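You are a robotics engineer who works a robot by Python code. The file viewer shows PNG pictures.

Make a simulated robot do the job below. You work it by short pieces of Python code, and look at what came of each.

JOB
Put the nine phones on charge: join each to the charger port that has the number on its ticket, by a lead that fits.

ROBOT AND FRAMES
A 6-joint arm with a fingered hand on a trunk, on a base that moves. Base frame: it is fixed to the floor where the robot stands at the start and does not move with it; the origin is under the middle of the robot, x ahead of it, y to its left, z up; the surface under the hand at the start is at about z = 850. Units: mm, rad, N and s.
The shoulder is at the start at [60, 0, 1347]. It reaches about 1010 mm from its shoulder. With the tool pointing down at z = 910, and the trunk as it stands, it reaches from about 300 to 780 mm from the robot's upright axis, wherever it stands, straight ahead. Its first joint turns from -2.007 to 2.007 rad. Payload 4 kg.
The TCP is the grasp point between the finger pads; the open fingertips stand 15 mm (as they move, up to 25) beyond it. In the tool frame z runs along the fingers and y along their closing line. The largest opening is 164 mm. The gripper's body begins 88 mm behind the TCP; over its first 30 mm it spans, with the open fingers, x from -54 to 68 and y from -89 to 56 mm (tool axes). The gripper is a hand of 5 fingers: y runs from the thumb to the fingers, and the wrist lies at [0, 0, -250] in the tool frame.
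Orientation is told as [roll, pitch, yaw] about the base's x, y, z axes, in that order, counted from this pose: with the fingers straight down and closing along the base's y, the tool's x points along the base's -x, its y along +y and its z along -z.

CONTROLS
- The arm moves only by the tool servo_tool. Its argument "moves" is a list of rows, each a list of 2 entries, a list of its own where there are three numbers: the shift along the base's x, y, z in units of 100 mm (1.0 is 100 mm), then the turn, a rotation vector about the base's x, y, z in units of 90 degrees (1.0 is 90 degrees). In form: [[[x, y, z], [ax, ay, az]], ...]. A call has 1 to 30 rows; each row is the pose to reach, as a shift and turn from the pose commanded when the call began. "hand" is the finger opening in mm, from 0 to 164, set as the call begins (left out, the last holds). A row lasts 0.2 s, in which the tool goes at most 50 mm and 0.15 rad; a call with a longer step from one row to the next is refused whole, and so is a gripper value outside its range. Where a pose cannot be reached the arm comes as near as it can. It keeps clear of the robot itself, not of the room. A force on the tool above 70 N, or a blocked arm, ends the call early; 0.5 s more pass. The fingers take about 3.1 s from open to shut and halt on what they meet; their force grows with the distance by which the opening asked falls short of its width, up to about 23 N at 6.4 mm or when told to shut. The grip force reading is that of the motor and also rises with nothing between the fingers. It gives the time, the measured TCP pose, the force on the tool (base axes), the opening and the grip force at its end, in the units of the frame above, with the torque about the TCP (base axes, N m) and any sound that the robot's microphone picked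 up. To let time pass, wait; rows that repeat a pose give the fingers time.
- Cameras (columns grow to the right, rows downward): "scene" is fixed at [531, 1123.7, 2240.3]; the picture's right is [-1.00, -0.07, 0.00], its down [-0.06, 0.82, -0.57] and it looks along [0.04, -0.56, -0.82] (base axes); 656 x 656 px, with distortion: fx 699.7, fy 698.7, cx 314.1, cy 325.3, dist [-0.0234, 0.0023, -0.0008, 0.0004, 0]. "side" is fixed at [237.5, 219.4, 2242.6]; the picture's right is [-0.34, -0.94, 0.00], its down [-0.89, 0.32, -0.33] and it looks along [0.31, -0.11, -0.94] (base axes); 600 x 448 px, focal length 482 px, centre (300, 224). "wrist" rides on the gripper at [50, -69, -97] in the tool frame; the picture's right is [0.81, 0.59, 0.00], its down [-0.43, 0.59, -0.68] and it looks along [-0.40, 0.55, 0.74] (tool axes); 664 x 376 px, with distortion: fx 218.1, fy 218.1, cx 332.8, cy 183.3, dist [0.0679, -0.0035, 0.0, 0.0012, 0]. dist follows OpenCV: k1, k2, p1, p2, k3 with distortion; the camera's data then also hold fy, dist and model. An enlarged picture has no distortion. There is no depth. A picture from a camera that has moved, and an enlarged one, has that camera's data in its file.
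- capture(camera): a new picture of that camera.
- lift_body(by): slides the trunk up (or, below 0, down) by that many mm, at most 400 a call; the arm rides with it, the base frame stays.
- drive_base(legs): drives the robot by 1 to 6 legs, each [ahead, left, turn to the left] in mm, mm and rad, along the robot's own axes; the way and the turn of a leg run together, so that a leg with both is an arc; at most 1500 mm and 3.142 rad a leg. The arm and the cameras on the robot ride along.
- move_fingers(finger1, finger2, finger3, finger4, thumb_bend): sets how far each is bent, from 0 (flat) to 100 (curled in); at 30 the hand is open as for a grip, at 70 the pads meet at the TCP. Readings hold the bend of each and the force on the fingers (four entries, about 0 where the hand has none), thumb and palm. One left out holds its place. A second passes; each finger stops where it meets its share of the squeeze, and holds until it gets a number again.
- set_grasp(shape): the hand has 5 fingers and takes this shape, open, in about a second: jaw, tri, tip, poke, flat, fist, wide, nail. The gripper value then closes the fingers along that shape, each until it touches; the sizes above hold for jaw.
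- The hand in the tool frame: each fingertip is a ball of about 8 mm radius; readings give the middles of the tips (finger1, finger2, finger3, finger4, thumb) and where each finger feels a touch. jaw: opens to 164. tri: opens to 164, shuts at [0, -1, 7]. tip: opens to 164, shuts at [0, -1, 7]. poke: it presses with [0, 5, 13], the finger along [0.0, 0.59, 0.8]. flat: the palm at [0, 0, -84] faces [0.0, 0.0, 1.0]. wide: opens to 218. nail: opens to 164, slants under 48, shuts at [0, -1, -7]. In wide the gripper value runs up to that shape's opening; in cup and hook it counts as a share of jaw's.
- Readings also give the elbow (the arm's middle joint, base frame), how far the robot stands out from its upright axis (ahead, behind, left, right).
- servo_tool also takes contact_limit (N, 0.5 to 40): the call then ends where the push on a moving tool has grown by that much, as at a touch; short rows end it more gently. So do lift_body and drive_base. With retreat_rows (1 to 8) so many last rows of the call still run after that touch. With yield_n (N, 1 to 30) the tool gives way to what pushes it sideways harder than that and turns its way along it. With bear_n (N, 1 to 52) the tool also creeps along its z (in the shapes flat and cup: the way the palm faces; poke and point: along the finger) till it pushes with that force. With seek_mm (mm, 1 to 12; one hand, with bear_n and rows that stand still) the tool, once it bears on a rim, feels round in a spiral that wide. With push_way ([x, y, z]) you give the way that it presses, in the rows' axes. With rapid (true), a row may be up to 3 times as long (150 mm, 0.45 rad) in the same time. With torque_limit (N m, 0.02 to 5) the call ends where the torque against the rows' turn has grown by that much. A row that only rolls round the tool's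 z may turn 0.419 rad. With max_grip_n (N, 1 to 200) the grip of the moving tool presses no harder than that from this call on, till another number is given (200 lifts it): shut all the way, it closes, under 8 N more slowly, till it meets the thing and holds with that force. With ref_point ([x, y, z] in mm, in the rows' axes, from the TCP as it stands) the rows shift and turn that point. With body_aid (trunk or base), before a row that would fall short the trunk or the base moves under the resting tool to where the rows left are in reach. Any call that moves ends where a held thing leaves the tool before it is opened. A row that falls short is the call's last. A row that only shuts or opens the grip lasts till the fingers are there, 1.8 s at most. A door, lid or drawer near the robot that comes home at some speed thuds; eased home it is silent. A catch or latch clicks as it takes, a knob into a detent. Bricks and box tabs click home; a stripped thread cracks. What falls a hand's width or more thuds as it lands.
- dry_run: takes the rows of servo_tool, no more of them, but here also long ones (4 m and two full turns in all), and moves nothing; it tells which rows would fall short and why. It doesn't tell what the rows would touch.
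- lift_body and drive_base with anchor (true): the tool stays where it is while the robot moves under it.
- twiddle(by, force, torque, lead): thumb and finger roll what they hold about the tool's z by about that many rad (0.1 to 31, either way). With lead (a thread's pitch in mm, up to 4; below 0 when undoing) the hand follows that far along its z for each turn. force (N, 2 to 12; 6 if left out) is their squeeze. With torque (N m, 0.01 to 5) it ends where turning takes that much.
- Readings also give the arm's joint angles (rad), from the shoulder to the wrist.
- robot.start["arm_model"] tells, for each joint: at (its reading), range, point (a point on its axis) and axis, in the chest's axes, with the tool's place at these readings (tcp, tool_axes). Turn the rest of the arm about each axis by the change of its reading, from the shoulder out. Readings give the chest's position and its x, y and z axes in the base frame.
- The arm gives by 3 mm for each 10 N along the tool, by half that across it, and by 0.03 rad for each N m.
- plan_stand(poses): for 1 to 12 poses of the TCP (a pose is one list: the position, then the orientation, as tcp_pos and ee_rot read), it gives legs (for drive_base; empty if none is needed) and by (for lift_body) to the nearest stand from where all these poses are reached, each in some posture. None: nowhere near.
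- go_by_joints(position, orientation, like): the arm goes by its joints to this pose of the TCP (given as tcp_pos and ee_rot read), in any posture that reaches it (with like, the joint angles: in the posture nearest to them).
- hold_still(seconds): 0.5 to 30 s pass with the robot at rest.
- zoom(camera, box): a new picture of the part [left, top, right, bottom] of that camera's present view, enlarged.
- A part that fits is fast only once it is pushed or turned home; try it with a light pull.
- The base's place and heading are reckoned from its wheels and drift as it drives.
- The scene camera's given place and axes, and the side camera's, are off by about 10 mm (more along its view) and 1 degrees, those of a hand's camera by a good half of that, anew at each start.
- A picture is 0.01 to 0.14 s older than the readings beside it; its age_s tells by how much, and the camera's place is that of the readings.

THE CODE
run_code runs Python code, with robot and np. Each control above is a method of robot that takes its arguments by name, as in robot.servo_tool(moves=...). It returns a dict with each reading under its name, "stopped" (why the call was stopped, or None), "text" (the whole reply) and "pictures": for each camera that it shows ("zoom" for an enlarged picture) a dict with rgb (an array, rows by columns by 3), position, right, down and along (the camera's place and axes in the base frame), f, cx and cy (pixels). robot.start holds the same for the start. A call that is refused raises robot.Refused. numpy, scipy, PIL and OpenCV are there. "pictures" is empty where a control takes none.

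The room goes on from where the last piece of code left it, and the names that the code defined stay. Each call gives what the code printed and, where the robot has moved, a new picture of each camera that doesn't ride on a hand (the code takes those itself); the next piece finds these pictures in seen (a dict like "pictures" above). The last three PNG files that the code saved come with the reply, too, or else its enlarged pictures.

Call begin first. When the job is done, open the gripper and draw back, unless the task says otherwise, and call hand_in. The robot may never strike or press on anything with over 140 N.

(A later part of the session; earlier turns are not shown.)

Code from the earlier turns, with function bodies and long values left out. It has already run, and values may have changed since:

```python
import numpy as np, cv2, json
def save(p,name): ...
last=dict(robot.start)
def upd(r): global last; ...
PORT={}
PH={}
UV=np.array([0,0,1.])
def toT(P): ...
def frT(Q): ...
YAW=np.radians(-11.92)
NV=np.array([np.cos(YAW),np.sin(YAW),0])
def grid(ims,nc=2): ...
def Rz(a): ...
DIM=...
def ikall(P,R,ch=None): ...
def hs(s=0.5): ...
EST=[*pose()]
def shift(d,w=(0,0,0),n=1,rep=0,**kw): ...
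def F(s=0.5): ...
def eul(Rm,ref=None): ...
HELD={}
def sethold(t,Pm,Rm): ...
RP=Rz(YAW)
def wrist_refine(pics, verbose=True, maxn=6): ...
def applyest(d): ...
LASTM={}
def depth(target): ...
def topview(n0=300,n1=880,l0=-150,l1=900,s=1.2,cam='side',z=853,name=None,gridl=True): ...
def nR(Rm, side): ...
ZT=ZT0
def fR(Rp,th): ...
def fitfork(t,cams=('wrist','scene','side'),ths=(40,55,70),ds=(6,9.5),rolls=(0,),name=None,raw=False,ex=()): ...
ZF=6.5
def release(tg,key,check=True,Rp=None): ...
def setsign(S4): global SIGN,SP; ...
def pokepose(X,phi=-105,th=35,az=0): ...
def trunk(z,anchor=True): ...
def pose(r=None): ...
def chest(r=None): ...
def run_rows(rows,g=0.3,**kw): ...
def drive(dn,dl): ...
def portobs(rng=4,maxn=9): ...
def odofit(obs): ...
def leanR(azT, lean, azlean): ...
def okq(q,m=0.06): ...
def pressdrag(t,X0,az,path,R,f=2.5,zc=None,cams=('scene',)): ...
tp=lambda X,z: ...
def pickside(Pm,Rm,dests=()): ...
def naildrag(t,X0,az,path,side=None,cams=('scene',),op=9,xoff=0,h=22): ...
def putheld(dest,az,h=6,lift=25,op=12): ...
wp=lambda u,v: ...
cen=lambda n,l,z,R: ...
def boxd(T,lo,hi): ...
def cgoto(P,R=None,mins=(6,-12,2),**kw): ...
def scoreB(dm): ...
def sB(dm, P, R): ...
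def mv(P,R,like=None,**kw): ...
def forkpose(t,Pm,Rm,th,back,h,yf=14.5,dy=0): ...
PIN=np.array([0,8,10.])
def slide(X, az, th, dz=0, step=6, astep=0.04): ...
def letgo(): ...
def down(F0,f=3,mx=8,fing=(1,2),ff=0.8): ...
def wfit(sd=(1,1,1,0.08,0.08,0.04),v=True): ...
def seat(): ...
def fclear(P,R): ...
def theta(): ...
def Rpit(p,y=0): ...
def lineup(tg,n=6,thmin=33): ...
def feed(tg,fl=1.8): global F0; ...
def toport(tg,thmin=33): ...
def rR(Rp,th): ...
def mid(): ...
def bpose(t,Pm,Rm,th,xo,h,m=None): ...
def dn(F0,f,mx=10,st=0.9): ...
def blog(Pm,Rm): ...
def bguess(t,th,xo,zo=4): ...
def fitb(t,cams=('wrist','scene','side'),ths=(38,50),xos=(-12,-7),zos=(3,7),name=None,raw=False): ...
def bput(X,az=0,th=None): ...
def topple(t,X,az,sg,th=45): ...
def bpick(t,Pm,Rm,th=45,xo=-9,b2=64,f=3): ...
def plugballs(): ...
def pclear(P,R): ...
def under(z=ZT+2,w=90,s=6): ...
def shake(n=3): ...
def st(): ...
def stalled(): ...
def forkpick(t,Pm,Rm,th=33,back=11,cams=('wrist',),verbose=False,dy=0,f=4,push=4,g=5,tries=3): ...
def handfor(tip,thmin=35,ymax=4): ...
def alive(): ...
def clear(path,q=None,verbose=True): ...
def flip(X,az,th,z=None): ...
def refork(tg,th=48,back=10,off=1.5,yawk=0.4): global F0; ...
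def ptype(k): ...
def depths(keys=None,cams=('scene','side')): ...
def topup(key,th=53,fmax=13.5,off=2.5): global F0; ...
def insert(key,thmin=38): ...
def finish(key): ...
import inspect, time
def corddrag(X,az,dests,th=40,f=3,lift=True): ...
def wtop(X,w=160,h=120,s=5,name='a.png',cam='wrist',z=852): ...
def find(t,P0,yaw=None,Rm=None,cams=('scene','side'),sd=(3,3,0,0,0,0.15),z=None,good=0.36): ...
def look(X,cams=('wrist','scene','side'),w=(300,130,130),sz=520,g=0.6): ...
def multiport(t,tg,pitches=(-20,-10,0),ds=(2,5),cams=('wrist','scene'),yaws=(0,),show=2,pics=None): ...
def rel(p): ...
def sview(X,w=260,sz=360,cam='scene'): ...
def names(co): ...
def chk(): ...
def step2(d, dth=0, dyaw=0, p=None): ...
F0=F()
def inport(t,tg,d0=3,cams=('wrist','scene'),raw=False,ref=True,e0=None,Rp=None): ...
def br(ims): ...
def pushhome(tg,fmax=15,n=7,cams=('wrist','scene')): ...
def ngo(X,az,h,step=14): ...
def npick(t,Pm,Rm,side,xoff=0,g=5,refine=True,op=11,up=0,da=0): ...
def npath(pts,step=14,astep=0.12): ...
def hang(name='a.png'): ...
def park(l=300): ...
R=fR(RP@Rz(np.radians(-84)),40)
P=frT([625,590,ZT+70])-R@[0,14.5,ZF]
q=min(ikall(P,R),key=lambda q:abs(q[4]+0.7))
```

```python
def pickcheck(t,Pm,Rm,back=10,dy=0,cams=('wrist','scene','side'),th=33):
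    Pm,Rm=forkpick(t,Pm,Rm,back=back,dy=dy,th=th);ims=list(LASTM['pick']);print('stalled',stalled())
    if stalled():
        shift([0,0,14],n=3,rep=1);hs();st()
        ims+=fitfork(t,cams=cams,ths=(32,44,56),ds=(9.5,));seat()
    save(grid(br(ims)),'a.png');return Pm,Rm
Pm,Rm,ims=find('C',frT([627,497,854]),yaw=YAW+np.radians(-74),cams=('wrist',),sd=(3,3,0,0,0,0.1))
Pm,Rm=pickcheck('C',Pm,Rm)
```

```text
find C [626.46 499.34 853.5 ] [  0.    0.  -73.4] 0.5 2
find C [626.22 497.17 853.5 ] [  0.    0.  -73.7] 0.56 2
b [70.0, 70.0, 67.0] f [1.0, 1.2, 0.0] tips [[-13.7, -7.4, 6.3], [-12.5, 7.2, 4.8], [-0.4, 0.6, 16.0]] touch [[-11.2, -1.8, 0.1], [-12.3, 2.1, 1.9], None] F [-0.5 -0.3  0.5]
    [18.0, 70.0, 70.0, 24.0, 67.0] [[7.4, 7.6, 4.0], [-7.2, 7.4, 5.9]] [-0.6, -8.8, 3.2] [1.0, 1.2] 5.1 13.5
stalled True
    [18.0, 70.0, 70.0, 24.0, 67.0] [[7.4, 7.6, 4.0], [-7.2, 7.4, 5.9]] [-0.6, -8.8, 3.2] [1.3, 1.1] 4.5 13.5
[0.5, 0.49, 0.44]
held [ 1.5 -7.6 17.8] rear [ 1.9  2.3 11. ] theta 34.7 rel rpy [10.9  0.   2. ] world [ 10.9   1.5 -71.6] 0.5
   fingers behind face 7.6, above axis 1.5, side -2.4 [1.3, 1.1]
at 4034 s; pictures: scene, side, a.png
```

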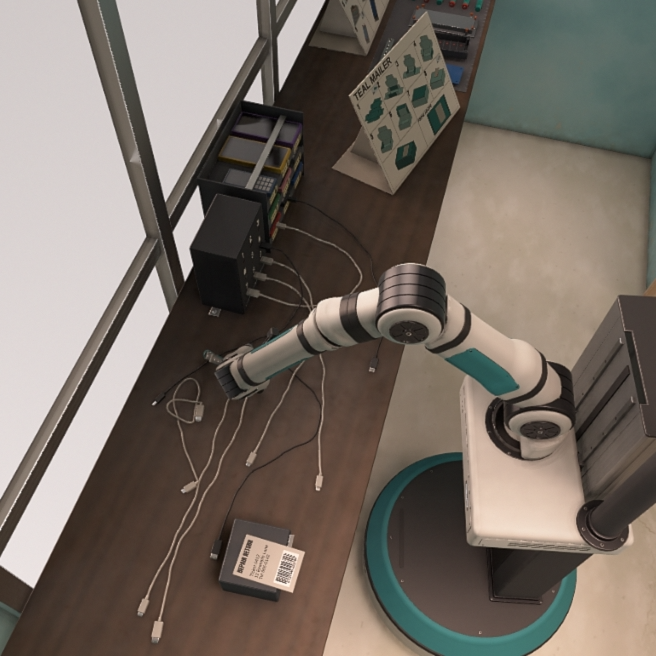

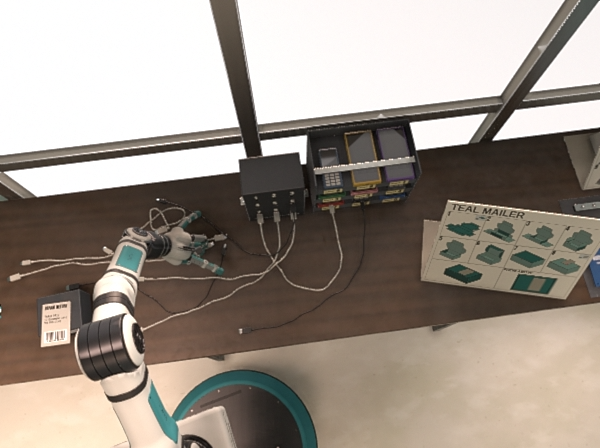

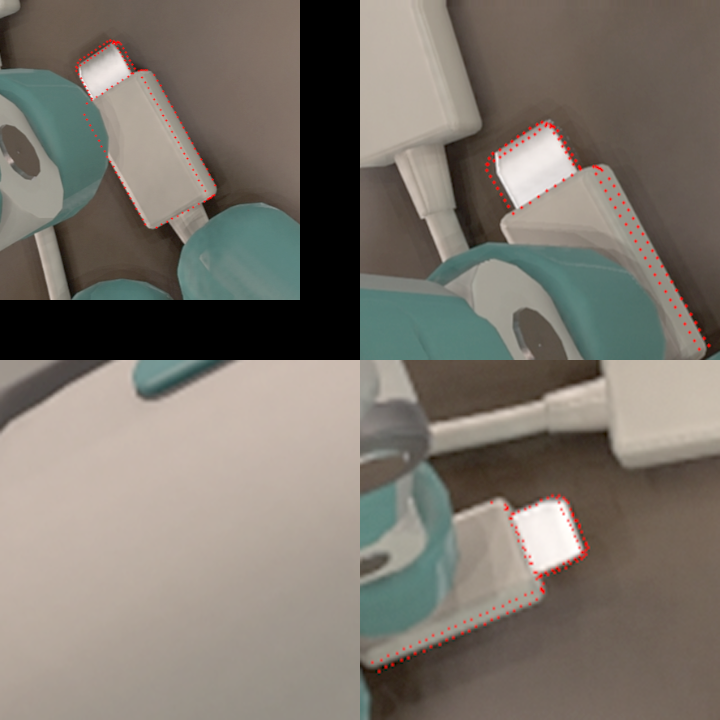

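```python
slide((615,505),-78,38,dz=42);st()
slide((540,455),-88,40,dz=8);st()
slide((470,400),-88,40);st()
print(np.round(last['joint angles'],2))
drive(0,-280);hs();st()
odofit(portobs(8))
topview(300,760,-200,900,s=1.3,cam='scene',name='b.png');topview(300,760,-200,900,s=1.3,cam='side',name='a.png');
```

```text
slide [614.9 505.1 910.4] [0.1, 1.3, 1.1, 0.0, 0.1]
    [17.0, 70.0, 70.0, 24.0, 67.0] [[7.4, 7.6, 4.0], [-7.2, 7.4, 5.9]] [-0.6, -8.8, 3.2] [1.3, 1.1] 5.0 13.5
slide [539.6 455.2 918.5] [0.0, 1.3, 1.0, 0.0, 0.0]
    [16.0, 70.0, 70.0, 24.0, 67.0] [[7.4, 7.6, 4.0], [-7.2, 7.4, 5.9]] [-0.6, -8.8, 3.2] [1.3, 1.0] 5.0 13.5
slide [470.2 399.9 918.2] [0.1, 1.4, 1.1, 0.0, 0.0]
    [16.0, 70.0, 70.0, 24.0, 67.0] [[7.4, 7.6, 4.0], [-7.2, 7.4, 5.9]] [-0.6, -8.8, 3.2] [1.4, 1.1] 4.9 13.5
[ 0.19  0.39  0.    2.19 -1.01  0.86 -0.78]
None [40.1, 261.0, 0.026] [470.73 130.04 930.68] []
    [16.0, 70.0, 70.0, 24.0, 67.0] [[7.4, 7.6, 4.0], [-7.2, 7.4, 5.9]] [-0.6, -8.8, 3.2] [1.4, 1.1] 4.7 13.5
2 odo [ 2.92  5.33 -0.78] -6.5 mrad rms 0.11
at 4074 s; pictures: scene, side, b.png, a.png
```

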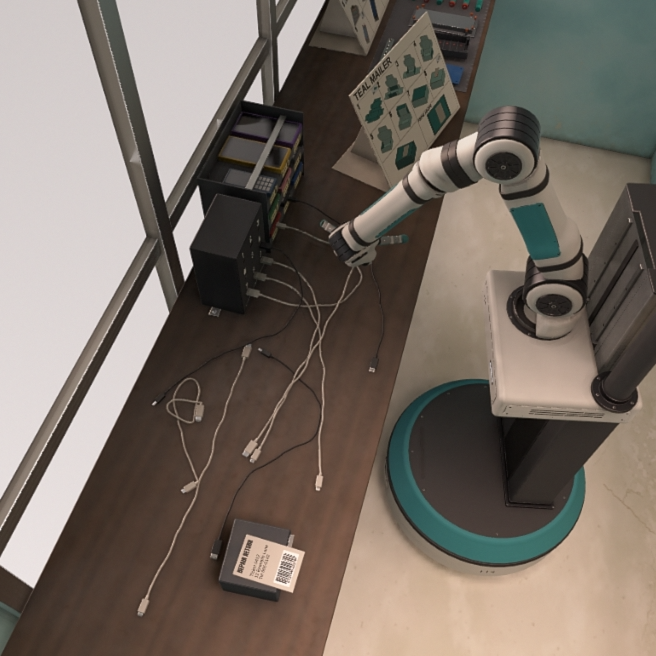

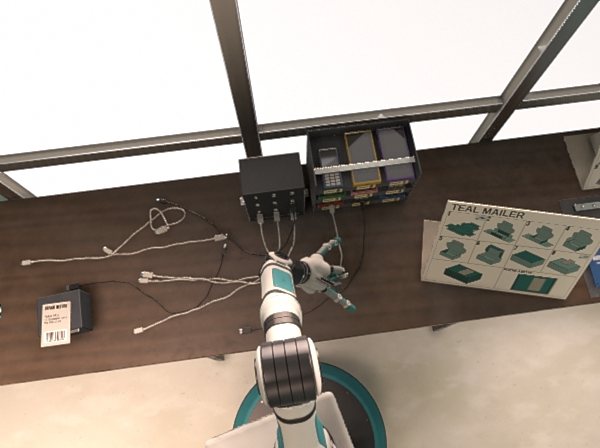

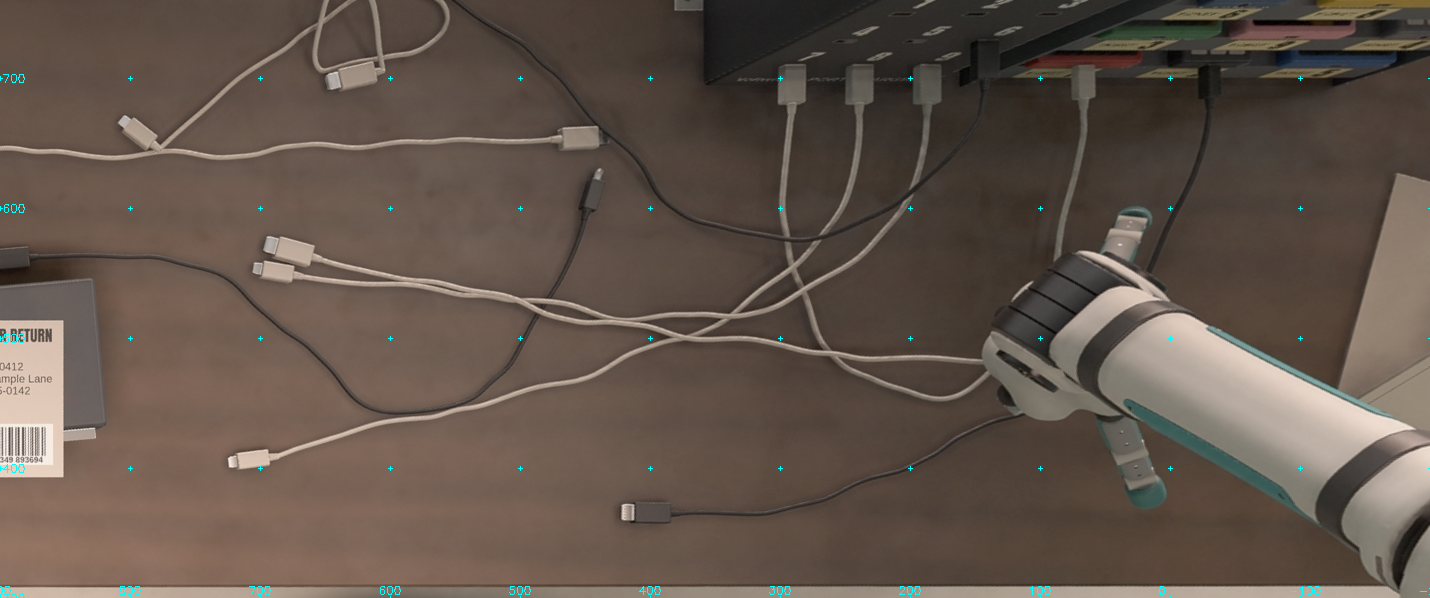

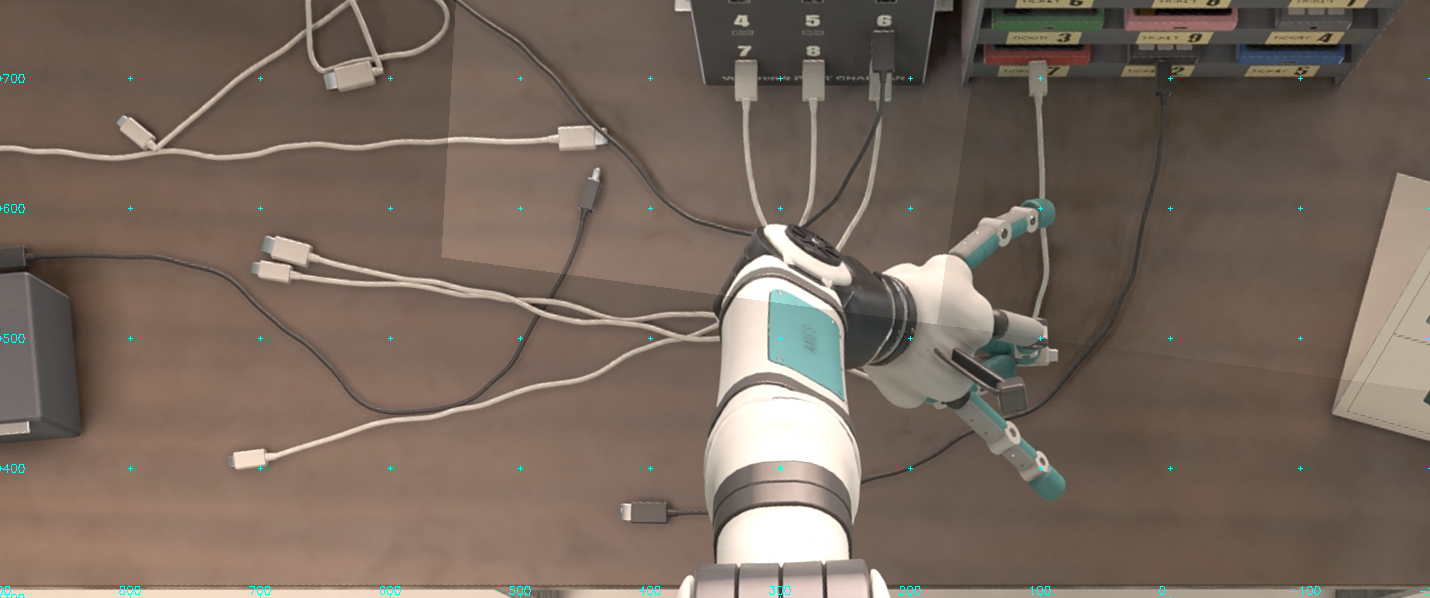

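```python
slide((485,50),-58,40);st()
c=EST[0]+EST[1]@PIN
for az in(-50,-40,-30,-20,-10,0):
    R=fR(RP@Rz(np.radians(az)),40);P=frT([505,20,c[2]])-R@PIN;print(az,[q.round(2) for q in ikall(P,R)],np.round(clear([(P,R)],verbose=False)))
R=fR(RP,44);P=PH[5]-40*NV-R@PIN;print([q.round(2) for q in ikall(P,R)],np.round(clear([(P,R)],verbose=False)))
ims=fitfork('C',cams=('wrist','scene','side'),ths=(34,46),ds=(9,));seat()
save(grid(br(ims)),'a.png')
```

```text
slide [484.8  49.9 917. ] [0.0, 1.3, 1.1, 0.1, 0.0]
    [16.0, 70.0, 70.0, 24.0, 67.0] [[7.9, 7.8, 5.1], [-7.1, 7.9, 4.7]] [-0.6, -8.8, 3.2] [1.3, 1.1] 5.0 13.5
-50 [array([ 0.59,  0.31,  0.  ,  2.31, -1.92,  0.34, -0.8 ]), array([ 0.59,  0.31,  0.  ,  2.31,  1.23, -0.34,  2.34])] [78. 61. 83.]
-40 [array([ 0.66,  0.29,  0.  ,  2.35, -2.38,  0.25, -0.54]), array([ 0.66,  0.29,  0.  ,  2.35,  0.76, -0.25,  2.6 ])] [64. 61. 83.]
-30 [] [53. 61. 89.]
-20 [array([ 0.81,  0.29,  0.  ,  2.35, -0.7 , -0.24, -2.64]), array([0.81, 0.29, 0.  , 2.35, 2.45, 0.24, 0.5 ])] [48. 61. 99.]
-10 [array([ 0.88,  0.31,  0.  ,  2.32, -1.18, -0.33, -2.36]), array([0.88, 0.31, 0.  , 2.32, 1.96, 0.33, 0.78])] [ 50.  61. 112.]
0 [array([ 0.94,  0.34,  0.  ,  2.27, -1.5 , -0.44, -2.24]), array([0.94, 0.34, 0.  , 2.27, 1.64, 0.44, 0.9 ])] [ 59.  61. 127.]
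[array([ 0.92,  0.72,  0.  ,  1.69, -1.75, -0.47, -1.91]), array([0.92, 0.72, 0.  , 1.69, 1.39, 0.47, 1.23])] [28. 46.  8.]
[0.39, 0.38]
held [ 1.1 -6.5 20.8] rear [ 0.2  3.8 14.8] theta 30.1 rel rpy [-4.9  0.  -4.1] world [ -4.3  -9.7 -62.3] 0.4
   fingers behind face 8.4, above axis 6.4, side 1.4 [1.3, 1.1]
at 4084 s; pictures: scene, side, a.png
```

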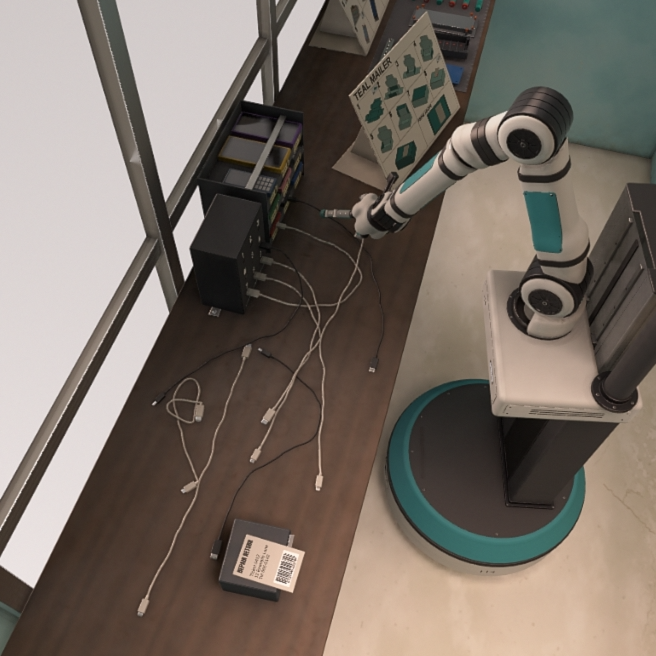

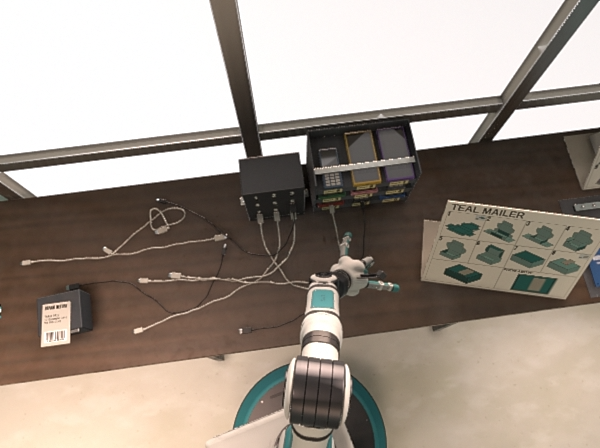

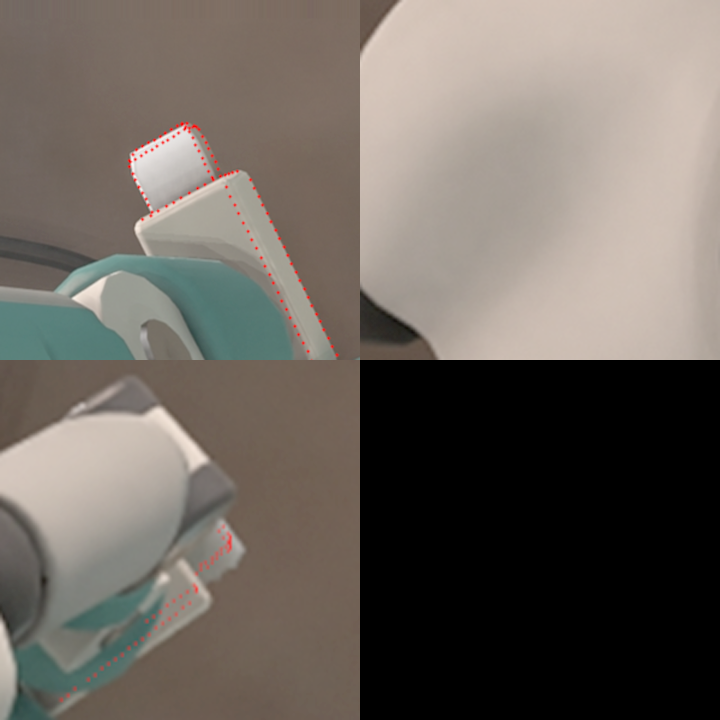

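```python
slide((505,20),-50,40,dz=6)
flip((520,0),-10,40)
slide((575,-55),0,42,dz=-8);st()
odofit(portobs(8))
tg=PH[5];R=fR(RP,42);cgoto(tg-80*NV+8*UV-R@PIN,R,step=10,astep=0.04);hs();odofit(portobs(8))
applyest(wrist_refine(None,True));ims=fitfork('C',cams=('wrist','scene','side'),ths=(32,44,56),ds=(9,));seat()
save(grid(br(ims)),'a.png')
```

```text
slide [504.8  20.3 923. ] [0.0, 1.4, 1.2, 0.1, 0.0]
[ 0.59  0.3   0.    2.32 -1.89  0.33 -0.83] [ 0.9   0.34  0.    2.24 -1.33 -0.32 -2.22]
16 n 496.0 520.0 l 0.0 20.0 z 913.0 936.0
    [16.0, 70.0, 70.0, 24.0, 67.0] [[7.9, 7.8, 5.1], [-7.2, 7.4, 4.1]] [-0.6, -8.8, 3.2] [1.5, 1.4] 4.9 13.5
slide [575.  -55.2 914.9] [0.0, 1.6, 1.4, 0.0, 0.1]
    [16.0, 70.0, 70.0, 24.0, 67.0] [[7.9, 7.8, 5.1], [-7.2, 7.4, 4.1]] [-0.6, -8.8, 3.2] [1.6, 1.4] 5.0 13.5
1 odo [0.34 0.12 0.01] 0.1 mrad rms 0.0
2 odo [-1.58 -3.26  0.47] 4.3 mrad rms 0.06
ports [('p', 5), ('p', 9), ('p', 3)] corr [ 0.02 -0.04  0.04] [-0.8 -0.2  0.3] res [ 0. -0. -0.  0.  0. -0.]
[0.4, 0.27, 0.18]
held [ 5.3 -7.1 17.9] rear [ 2.6  2.6 11.3] theta 34.2 rel rpy [ 22.2   0.  -12.7] world [ 23.8  -7.7 -12.4] 0.43
   fingers behind face 8.2, above axis 2.3, side -1.5 [1.5, 1.3]
at 4110 s; pictures: scene, side, a.png
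```

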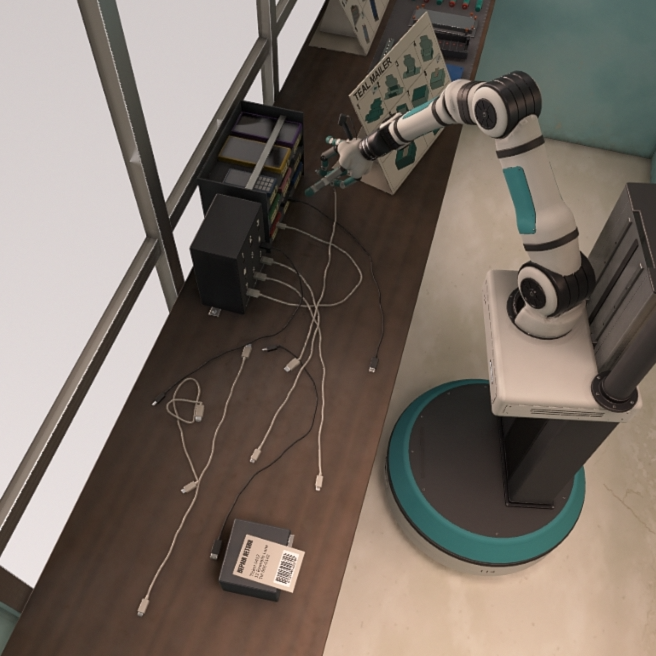

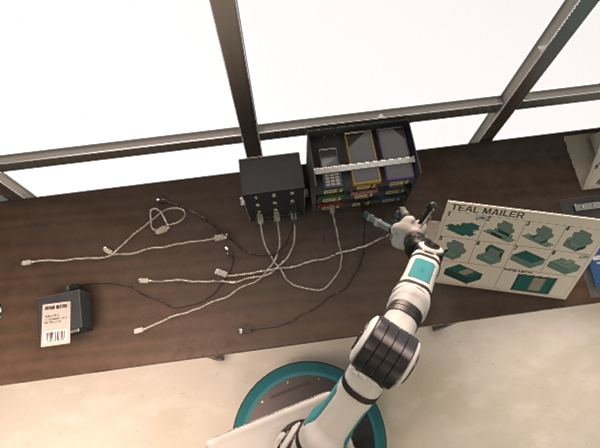

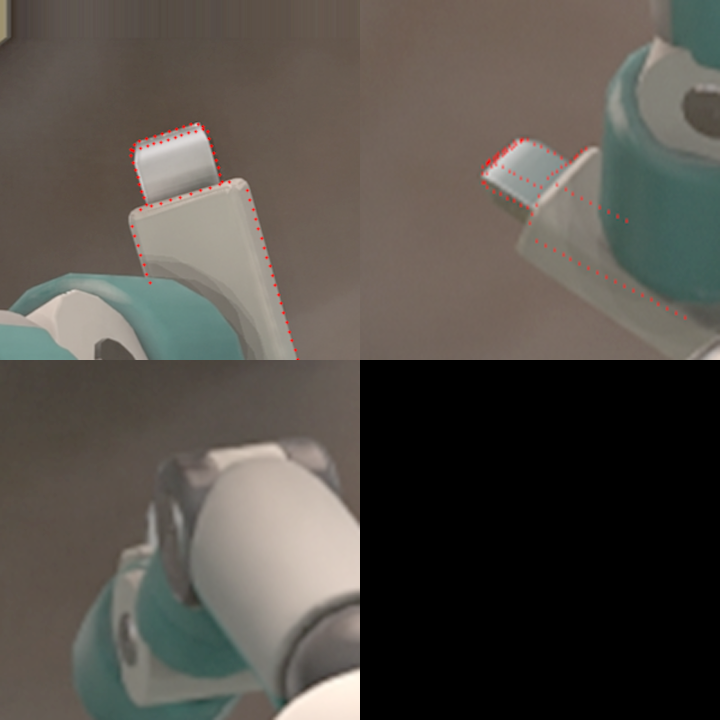

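```python
c=toT(EST[0]+EST[1]@PIN);print(c)
slide((525,-45),8,38,dz=872-c[2])
slide((572,-48),10,35,dz=-5);st()
Pm,Rm,ims=letgo()
save(grid(br(ims)),'a.png');wtop((575,-45),name='b.png');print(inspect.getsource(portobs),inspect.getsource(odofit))
```

```text
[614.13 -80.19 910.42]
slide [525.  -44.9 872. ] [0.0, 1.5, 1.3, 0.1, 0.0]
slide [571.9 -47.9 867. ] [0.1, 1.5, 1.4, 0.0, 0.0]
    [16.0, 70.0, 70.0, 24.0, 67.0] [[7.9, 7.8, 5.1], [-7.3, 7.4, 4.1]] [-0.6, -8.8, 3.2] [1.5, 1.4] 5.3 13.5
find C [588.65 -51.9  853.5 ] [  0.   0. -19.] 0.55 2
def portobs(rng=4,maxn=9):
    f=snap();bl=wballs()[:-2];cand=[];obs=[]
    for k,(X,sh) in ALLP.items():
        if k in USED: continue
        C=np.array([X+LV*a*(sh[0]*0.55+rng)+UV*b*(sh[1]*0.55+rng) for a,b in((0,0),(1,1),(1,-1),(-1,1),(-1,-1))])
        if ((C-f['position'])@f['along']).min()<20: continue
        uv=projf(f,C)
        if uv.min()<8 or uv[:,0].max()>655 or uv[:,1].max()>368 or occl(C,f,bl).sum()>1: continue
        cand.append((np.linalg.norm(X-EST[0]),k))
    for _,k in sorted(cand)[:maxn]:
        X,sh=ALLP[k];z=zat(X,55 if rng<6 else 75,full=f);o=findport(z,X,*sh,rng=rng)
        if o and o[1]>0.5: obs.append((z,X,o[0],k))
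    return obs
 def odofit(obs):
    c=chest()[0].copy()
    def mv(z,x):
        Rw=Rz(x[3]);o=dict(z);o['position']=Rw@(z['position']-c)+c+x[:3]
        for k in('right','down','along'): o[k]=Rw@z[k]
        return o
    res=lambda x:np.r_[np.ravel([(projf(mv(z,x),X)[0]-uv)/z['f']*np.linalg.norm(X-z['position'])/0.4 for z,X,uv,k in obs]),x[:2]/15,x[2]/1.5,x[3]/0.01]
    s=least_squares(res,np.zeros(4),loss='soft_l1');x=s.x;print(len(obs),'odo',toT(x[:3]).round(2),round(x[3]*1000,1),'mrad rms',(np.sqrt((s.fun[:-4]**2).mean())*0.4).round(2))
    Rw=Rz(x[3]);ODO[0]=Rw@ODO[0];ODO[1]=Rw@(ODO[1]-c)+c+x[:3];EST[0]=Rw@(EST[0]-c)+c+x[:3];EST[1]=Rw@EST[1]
at 4135 s; pictures: scene, side, a.png, b.png
```

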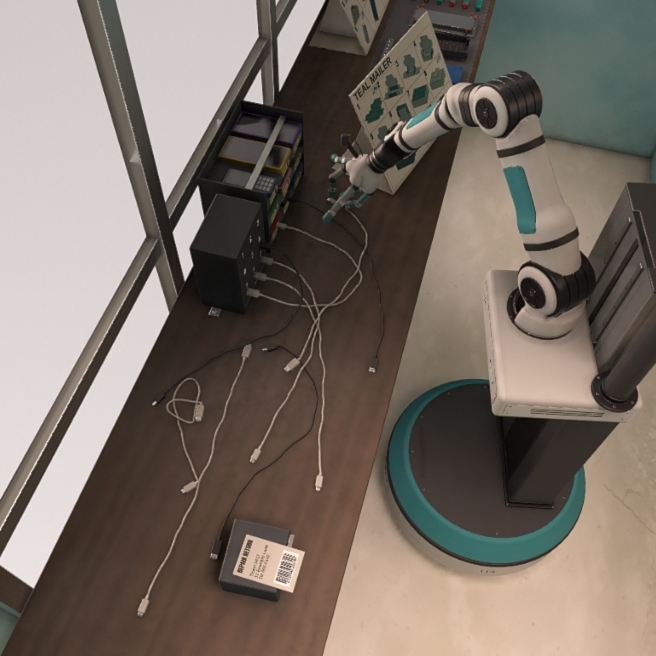

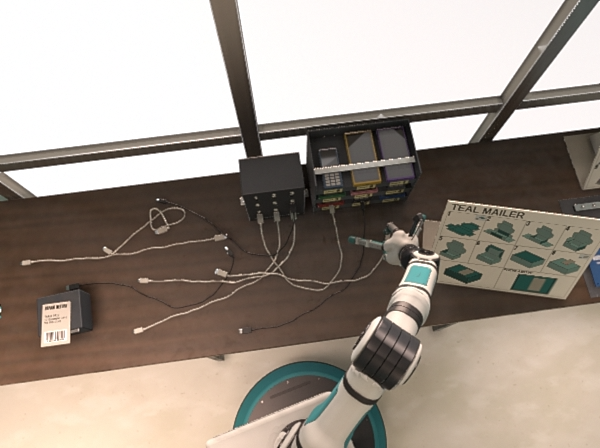

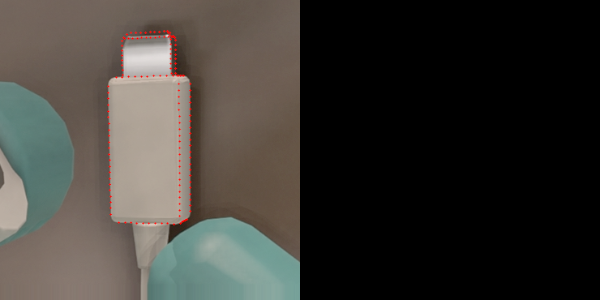

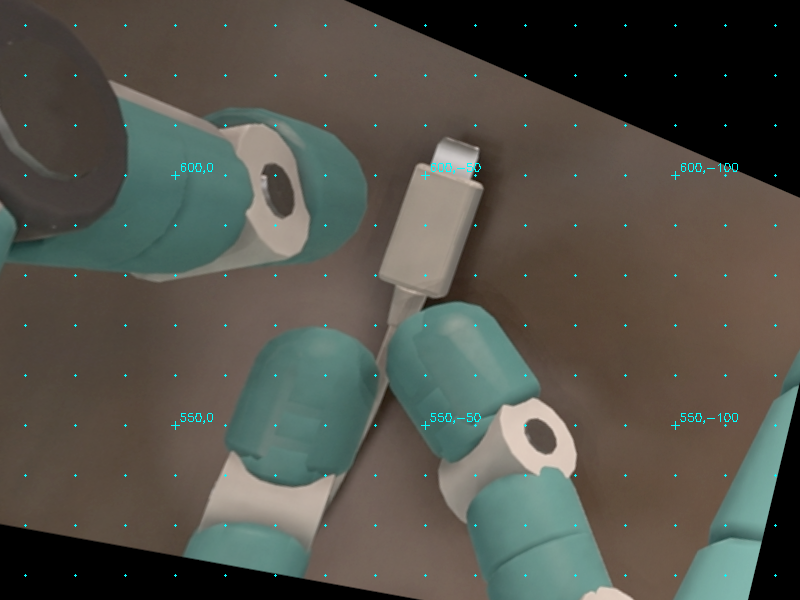

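```python
def calib(ls=(-20,130),n=555,z=1000,rng=5):
    obs=[]
    for l in ls:
        cgoto(frT([n,l,z]),fR(RP,52),step=22,astep=0.08);hs();o=portobs(rng);print([x[3] for x in o]);obs+=o
    odofit(obs)
shift([0,0,50],n=3,rep=0)
calib(ls=(130,-20))
Pm,Rm,ims=find('C',Pm,Rm=Rm,cams=('scene',),sd=(3,3,0,0,0,0.1))
P,R=forkpose('C',Pm,Rm,33,10,60);cgoto(P,R,step=20,astep=0.06)
Pm,Rm=pickcheck('C',Pm,Rm)
```

```text
[('c', 3), ('c', 2), ('c', 5), ('c', 1), ('c', 4)]
[('p', 9), ('p', 5), ('p', 6), ('p', 3), ('c', 3), ('c', 2), ('c', 5), ('c', 1), ('c', 4)]
14 odo [-0.25 -2.24 -1.39] 1.0 mrad rms 1.87
find C [587.87 -52.86 853.5 ] [  0.   0. -19.] 0.56 2
find C [589.04 -55.52 853.5 ] [  0.   0. -19.] 0.53 2
b [70.0, 70.0, 68.0] f [1.5, 1.3, 0.0] tips [[-13.2, -6.9, 3.9], [-13.2, 8.2, 5.0], [-2.3, 1.3, 14.2]] touch [[-9.2, -1.4, 0.1], [-11.2, 2.6, -0.3], None] F [-0.1 -0.2 -0.2]
    [24.0, 70.0, 70.0, 24.0, 68.0] [[7.7, 7.4, 5.4], [-7.4, 6.9, 4.5]] [-0.6, -7.3, 2.8] [1.5, 1.3] 5.7 10.1
stalled True
    [24.0, 70.0, 70.0, 24.0, 68.0] [[7.7, 7.4, 5.4], [-7.4, 6.9, 4.5]] [-0.6, -7.3, 2.8] [1.4, 1.2] 4.8 10.1
[0.46, 0.43, 0.37]
held [-0.  -8.3 22.6] rear [ 0.2  0.7 14.7] theta 41.4 rel rpy [4.2 0.  0.9] world [  4.4   8.3 -18.3] 0.46
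   fingers behind face 11.3, above axis 3.0, side -0.4 [1.4, 1.2]
at 4168 s; pictures: scene, side, a.png
```

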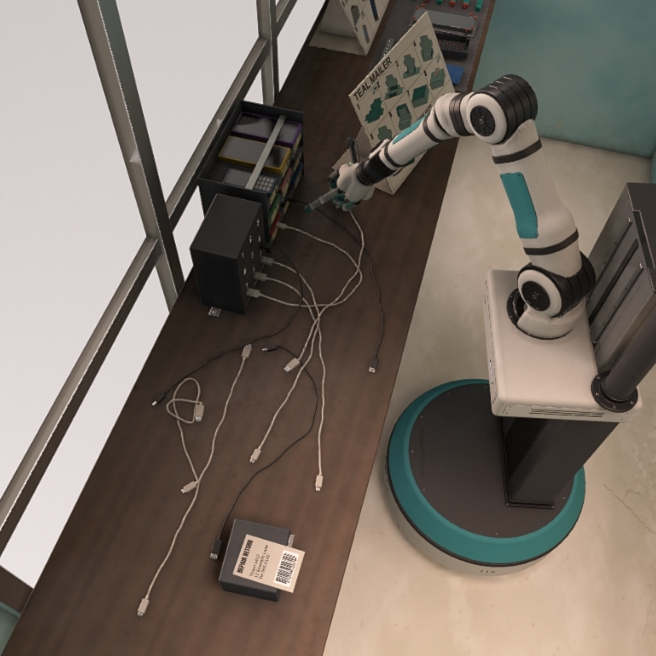

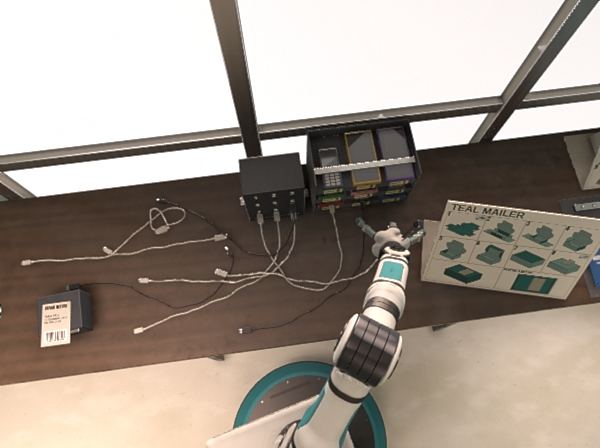

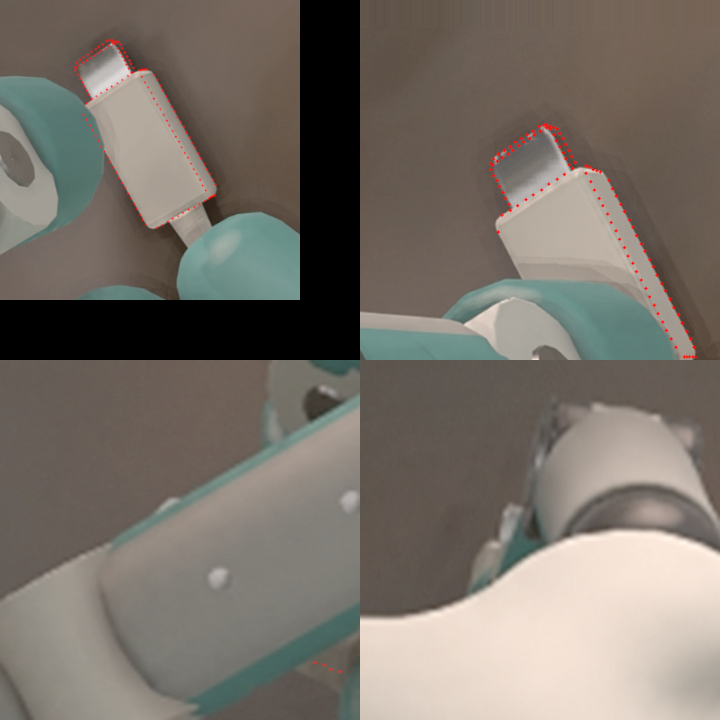

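```python
def approach2(key,thmin=38,th=44):
    tg=(PORT if key[0]=='c' else PH)[key[1]];t=HELD['t']
    R=fR(RP,th);cgoto(tg-75*NV+5*UV-R@PIN,R,step=10,astep=0.04);hs();st()
    applyest(wrist_refine(None,True));ims=fitfork(t,cams=('wrist','scene','side'),ths=(34,46,58),ds=(9,));seat()
    e=eul(fR(np.eye(3),theta())@HELD['R'],np.eye(3))
    if not stalled() or max(last['finger forces'][1:3])<0.15 or abs(e[2])>11 or (t!='B' and abs(e[0])>20) or theta()<32: print('poor hold');return False,ims
    ok,i2=toport(tg,thmin);print('entered',ok);st();return ok,ims[:2]+i2
tg=PH[5];ok,ims=approach2(('p',5))
save(grid(br(ims)),'a.png')
```

```text
[24.0, 70.0, 70.0, 24.0, 68.0] [[7.7, 7.4, 5.4], [-7.4, 6.9, 4.5]] [-0.6, -7.3, 2.8] [1.5, 0.4] 4.8 10.5
ports [('p', 5), ('p', 9), ('p', 3)] corr [-0.79  1.57  1.16] [ 1.5 -0.4 -0.9] res [ 0.  0. -0.  0. -0. -0.]
[0.43, 0.42, 0.21]
held [ 2.1 -7.7 23.4] rear [ 0.1  1.8 16.4] theta 36.4 rel rpy [ 4.7  0.  -9.6] world [ 6.1 -7.3 -9.6] 0.42
   fingers behind face 10.9, above axis 6.2, side 1.4 [1.5, 0.4]
tip [-14.74  -1.3    0.15] rpy [ 0.8 -1.7 -6.2] sc 0.39 held [ 2.4 -7.6 23.5]
held [ 2.4 -7.6 23.5] rear [ 0.2  1.9 16.5] theta 36.7 rel rpy [  5.3   0.  -10.3] world [ 0.8 -1.7 -6.2] 0
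   fingers behind face 11.0, above axis 6.3, side 1.3 [1.5, 0.6]
tip [-4.4  -0.85  0.29] rpy [-0.3 -2.5 -6.4] sc 0.42 held [ 2.4 -7.8 23.6]
tip [-2.65 -0.22 -0.41] rpy [-0.1 -2.1 -6.5] sc 0.42 held [ 2.3 -7.5 23.8]
[2.6 0.  0. ] F [-0.  -0.2 -0.1] [0.0, 1.4, 0.7, 0.0, 0.1] [] 
[1.3 0.  0. ] F [-1.4  0.1 -0. ] [0.0, 1.7, 1.1, 0.0, 0.0] [] 
[1.3 0.  0. ] F [-1.4  0.2  0.1] [0.0, 1.6, 1.3, 0.1, 0.1] [] 
[1.3 0.  0. ] F [-0.7 -0.2 -0.1] [0.1, 1.4, 1.6, 0.0, 0.0] [] 
[1.3 0.  0. ] F [-1.3  0.   0. ] [0.1, 1.8, 1.7, 0.1, 0.0] [] 
[1.3 0.  0. ] F [-2.5  0.1 -0.3] [0.0, 3.6, 2.1, 0.1, 0.0] [] 
  in port: tip [1.3 0.6 0.1] rpy [ 7. -5. -7.] [0.4, 0.4, 0.37, 0.36, 0.37] rear [-0.1  5.7 15.3]
entered True
    [24.0, 70.0, 70.0, 24.0, 68.0] [[5.6, 7.5, 4.8], [-8.2, 7.5, 5.5]] [-0.6, -7.3, 2.8] [3.6, 2.1] 4.9 10.6
at 4182 s; pictures: scene, side, a.png
```

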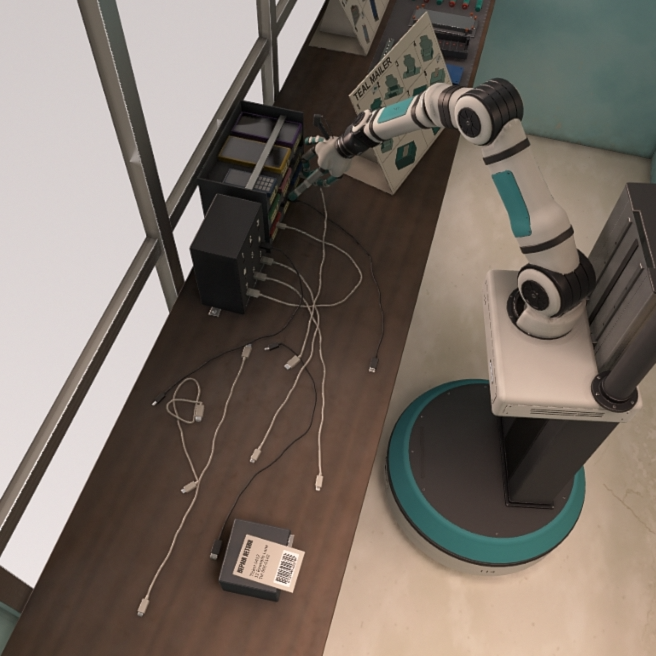

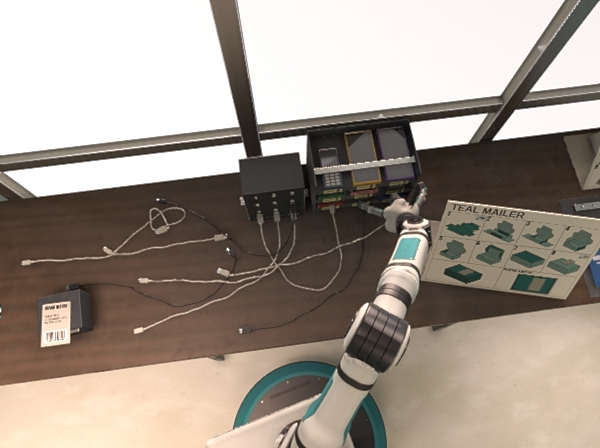

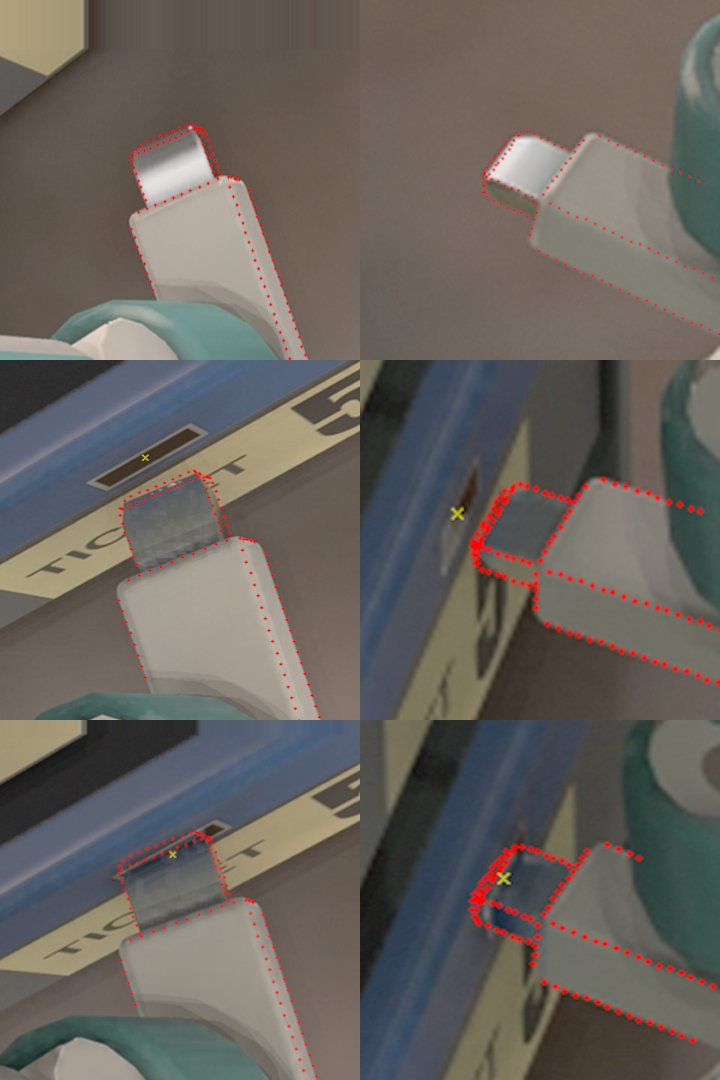

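```python
ok,ims=pushhome(tg,n=3);print(ok);st();seat()
save(grid(br(ims)),'a.png')
```

```text
[ 0.5 -1.2  1.4] F [-2.1  0.1  0.2] [0.0, 3.2, 1.9, 0.0, 0.0] [] 
[ 0.5 -1.2  1.4] F [-2.4  0.3 -0.2] [0.0, 3.4, 2.0, 0.0, 0.1] [] 
  in port: tip [ 1.1  0.7 -0.3] rpy [ 3.5  1.  -2.4] [0.38, 0.39, 0.36, 0.37] rear [-0.8  6.9 15.1]
[ 1.5 -0.6  0.1] F [-3.7  0.2  0.1] [0.0, 4.3, 2.5, 0.0, 0.0] [] 
[ 1.5 -0.6  0.1] F [-5.2 -0.4  0.1] [0.0, 5.2, 2.7, 0.0, 0.0] [] 
  in port: tip [ 1.9  0.5 -0.5] rpy [ 5.1 -1.8 -0.8] [0.38, 0.38, 0.37, 0.37] rear [-1.2  8.4 15.9]
[ 1.5 -0.2  0.8] F [-5.8 -0.2  0.3] [0.1, 5.7, 3.0, 0.0, 0.0] [] 
[ 1.5 -0.2  0.8] F [-7.5 -0.6  0.1] [0.0, 6.5, 3.4, 0.0, 0.1] [] 
  in port: tip [ 4.3  0.2 -0.2] rpy [ 7.4 -4.1 -0.5] [0.35, np.float64(0.34), 0.35, np.float64(0.34)] rear [-1.4 10.4 17.7]
False
    [24.0, 68.0, 69.0, 24.0, 68.0] [[6.9, 10.3, 6.0], [-7.5, 8.5, 4.8]] [-0.6, -7.3, 2.8] [6.5, 3.4] 5.3 10.9
   fingers behind face 5.8, above axis 10.9, side -0.8 [6.5, 3.4]
at 4190 s; pictures: scene, side, a.png
```

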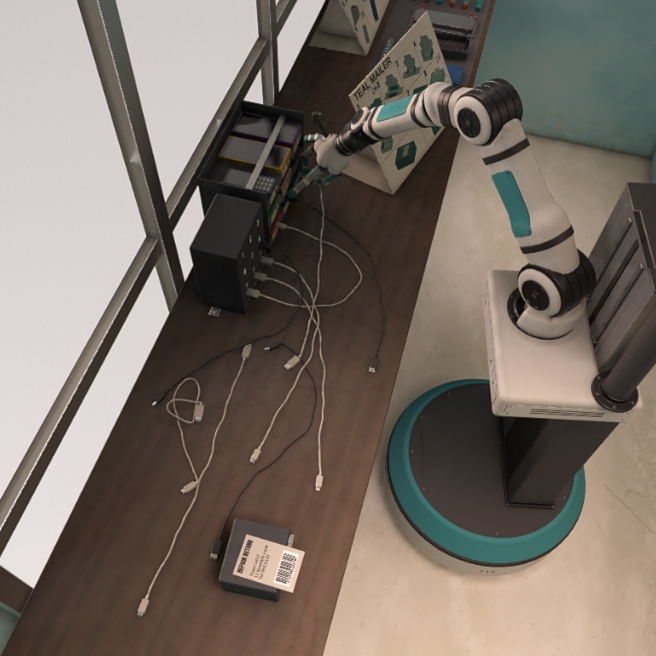

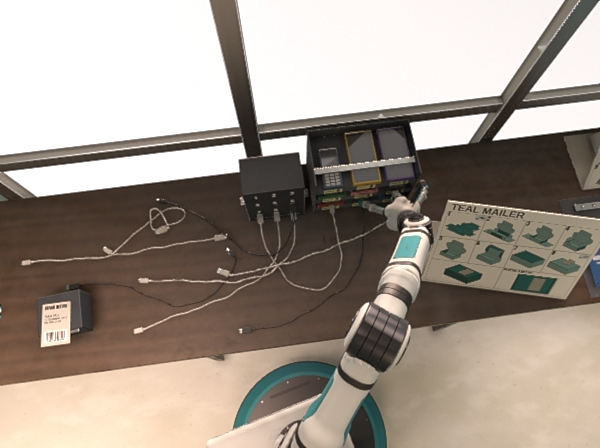

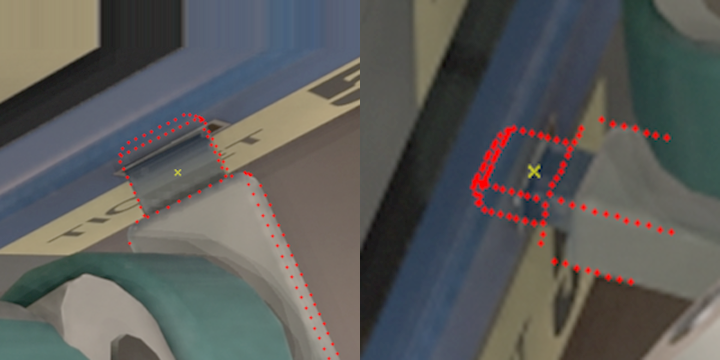

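```python
def easeoff(tg,t=None):
    t=t or HELD['t']
    shift(frT([-9,0,-1]),n=3,rep=1,g=0);shift([0,0,0],rep=2,hand=32);hs()
    cgoto(EST[0]+frT([-12,0,14]),fR(RP,50),step=5,astep=0.04,mins=(6,-12,-12));hs();applyest(wrist_refine(None,True))
    res,ims=multiport(t,tg,pitches=(-22,-10,0),ds=(2.8,),cams=('wrist','scene'),show=1);sethold(t,res[0][1],res[0][2]);return res[0][1],res[0][2],ims
def refork2(tg,Pm,Rm,thr=44,back=10.5,off=1.0,t=None):
    global F0
    t=t or HELD['t'];e=eul(Rm);R=fR(RP@Rz(np.radians(e[2]*0.5)),min(66,thr-e[1]));C=Pm-Rm[:,0]*(DIM[t]['L']/2+back)+Rm[:,2]*off;P=C-R@np.array([0,8.5,5])
    shift([0,0,0],rep=0,hand=33,max_grip_n=5)
    cgoto(P+Rm[:,2]*20,R,step=6,astep=0.04,mins=(6,-12,-2));hs();applyest(wrist_refine(None,False))
    cgoto(P,R,step=5,g=0.1,mins=(6,-12,-2));hs();sethold(t,Pm,Rm);F0=F();d0=depth(tg)[0]
    for w in(22,15,10,6): shift([0,0,0],rep=1,hand=w,g=0,max_grip_n=5);hs()
    st();ims=inport(t,tg,d0,e0=e);seat();return ims
Pm,Rm,ims=easeoff(tg)
save(grid(br(ims)),'a.png');save(np.hstack(look(tg-18*NV,w=(370,330,330))),'b.png')
```

```text
ports [('p', 4), ('p', 9), ('p', 3), ('c', 5)] corr [ 0.61  0.45 -0.17] [-0.9  0.6 -0.3] res [ 0.   0.  -0.1 -0.   0.  -0.  -0.   0. ]
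-22 2.8 tip [1.4 0.8 0.7] [  8.4 -22.   -4.9] 0.23
-10 2.8 tip [1.8 0.4 0.3] [ 12.6 -13.5 -11.8] 0.37
0 2.8 tip [ 1.1  1.3 -1.9] [18.4  4.8 -4.4] 0.23
at 4196 s; pictures: scene, side, a.png, b.png
```

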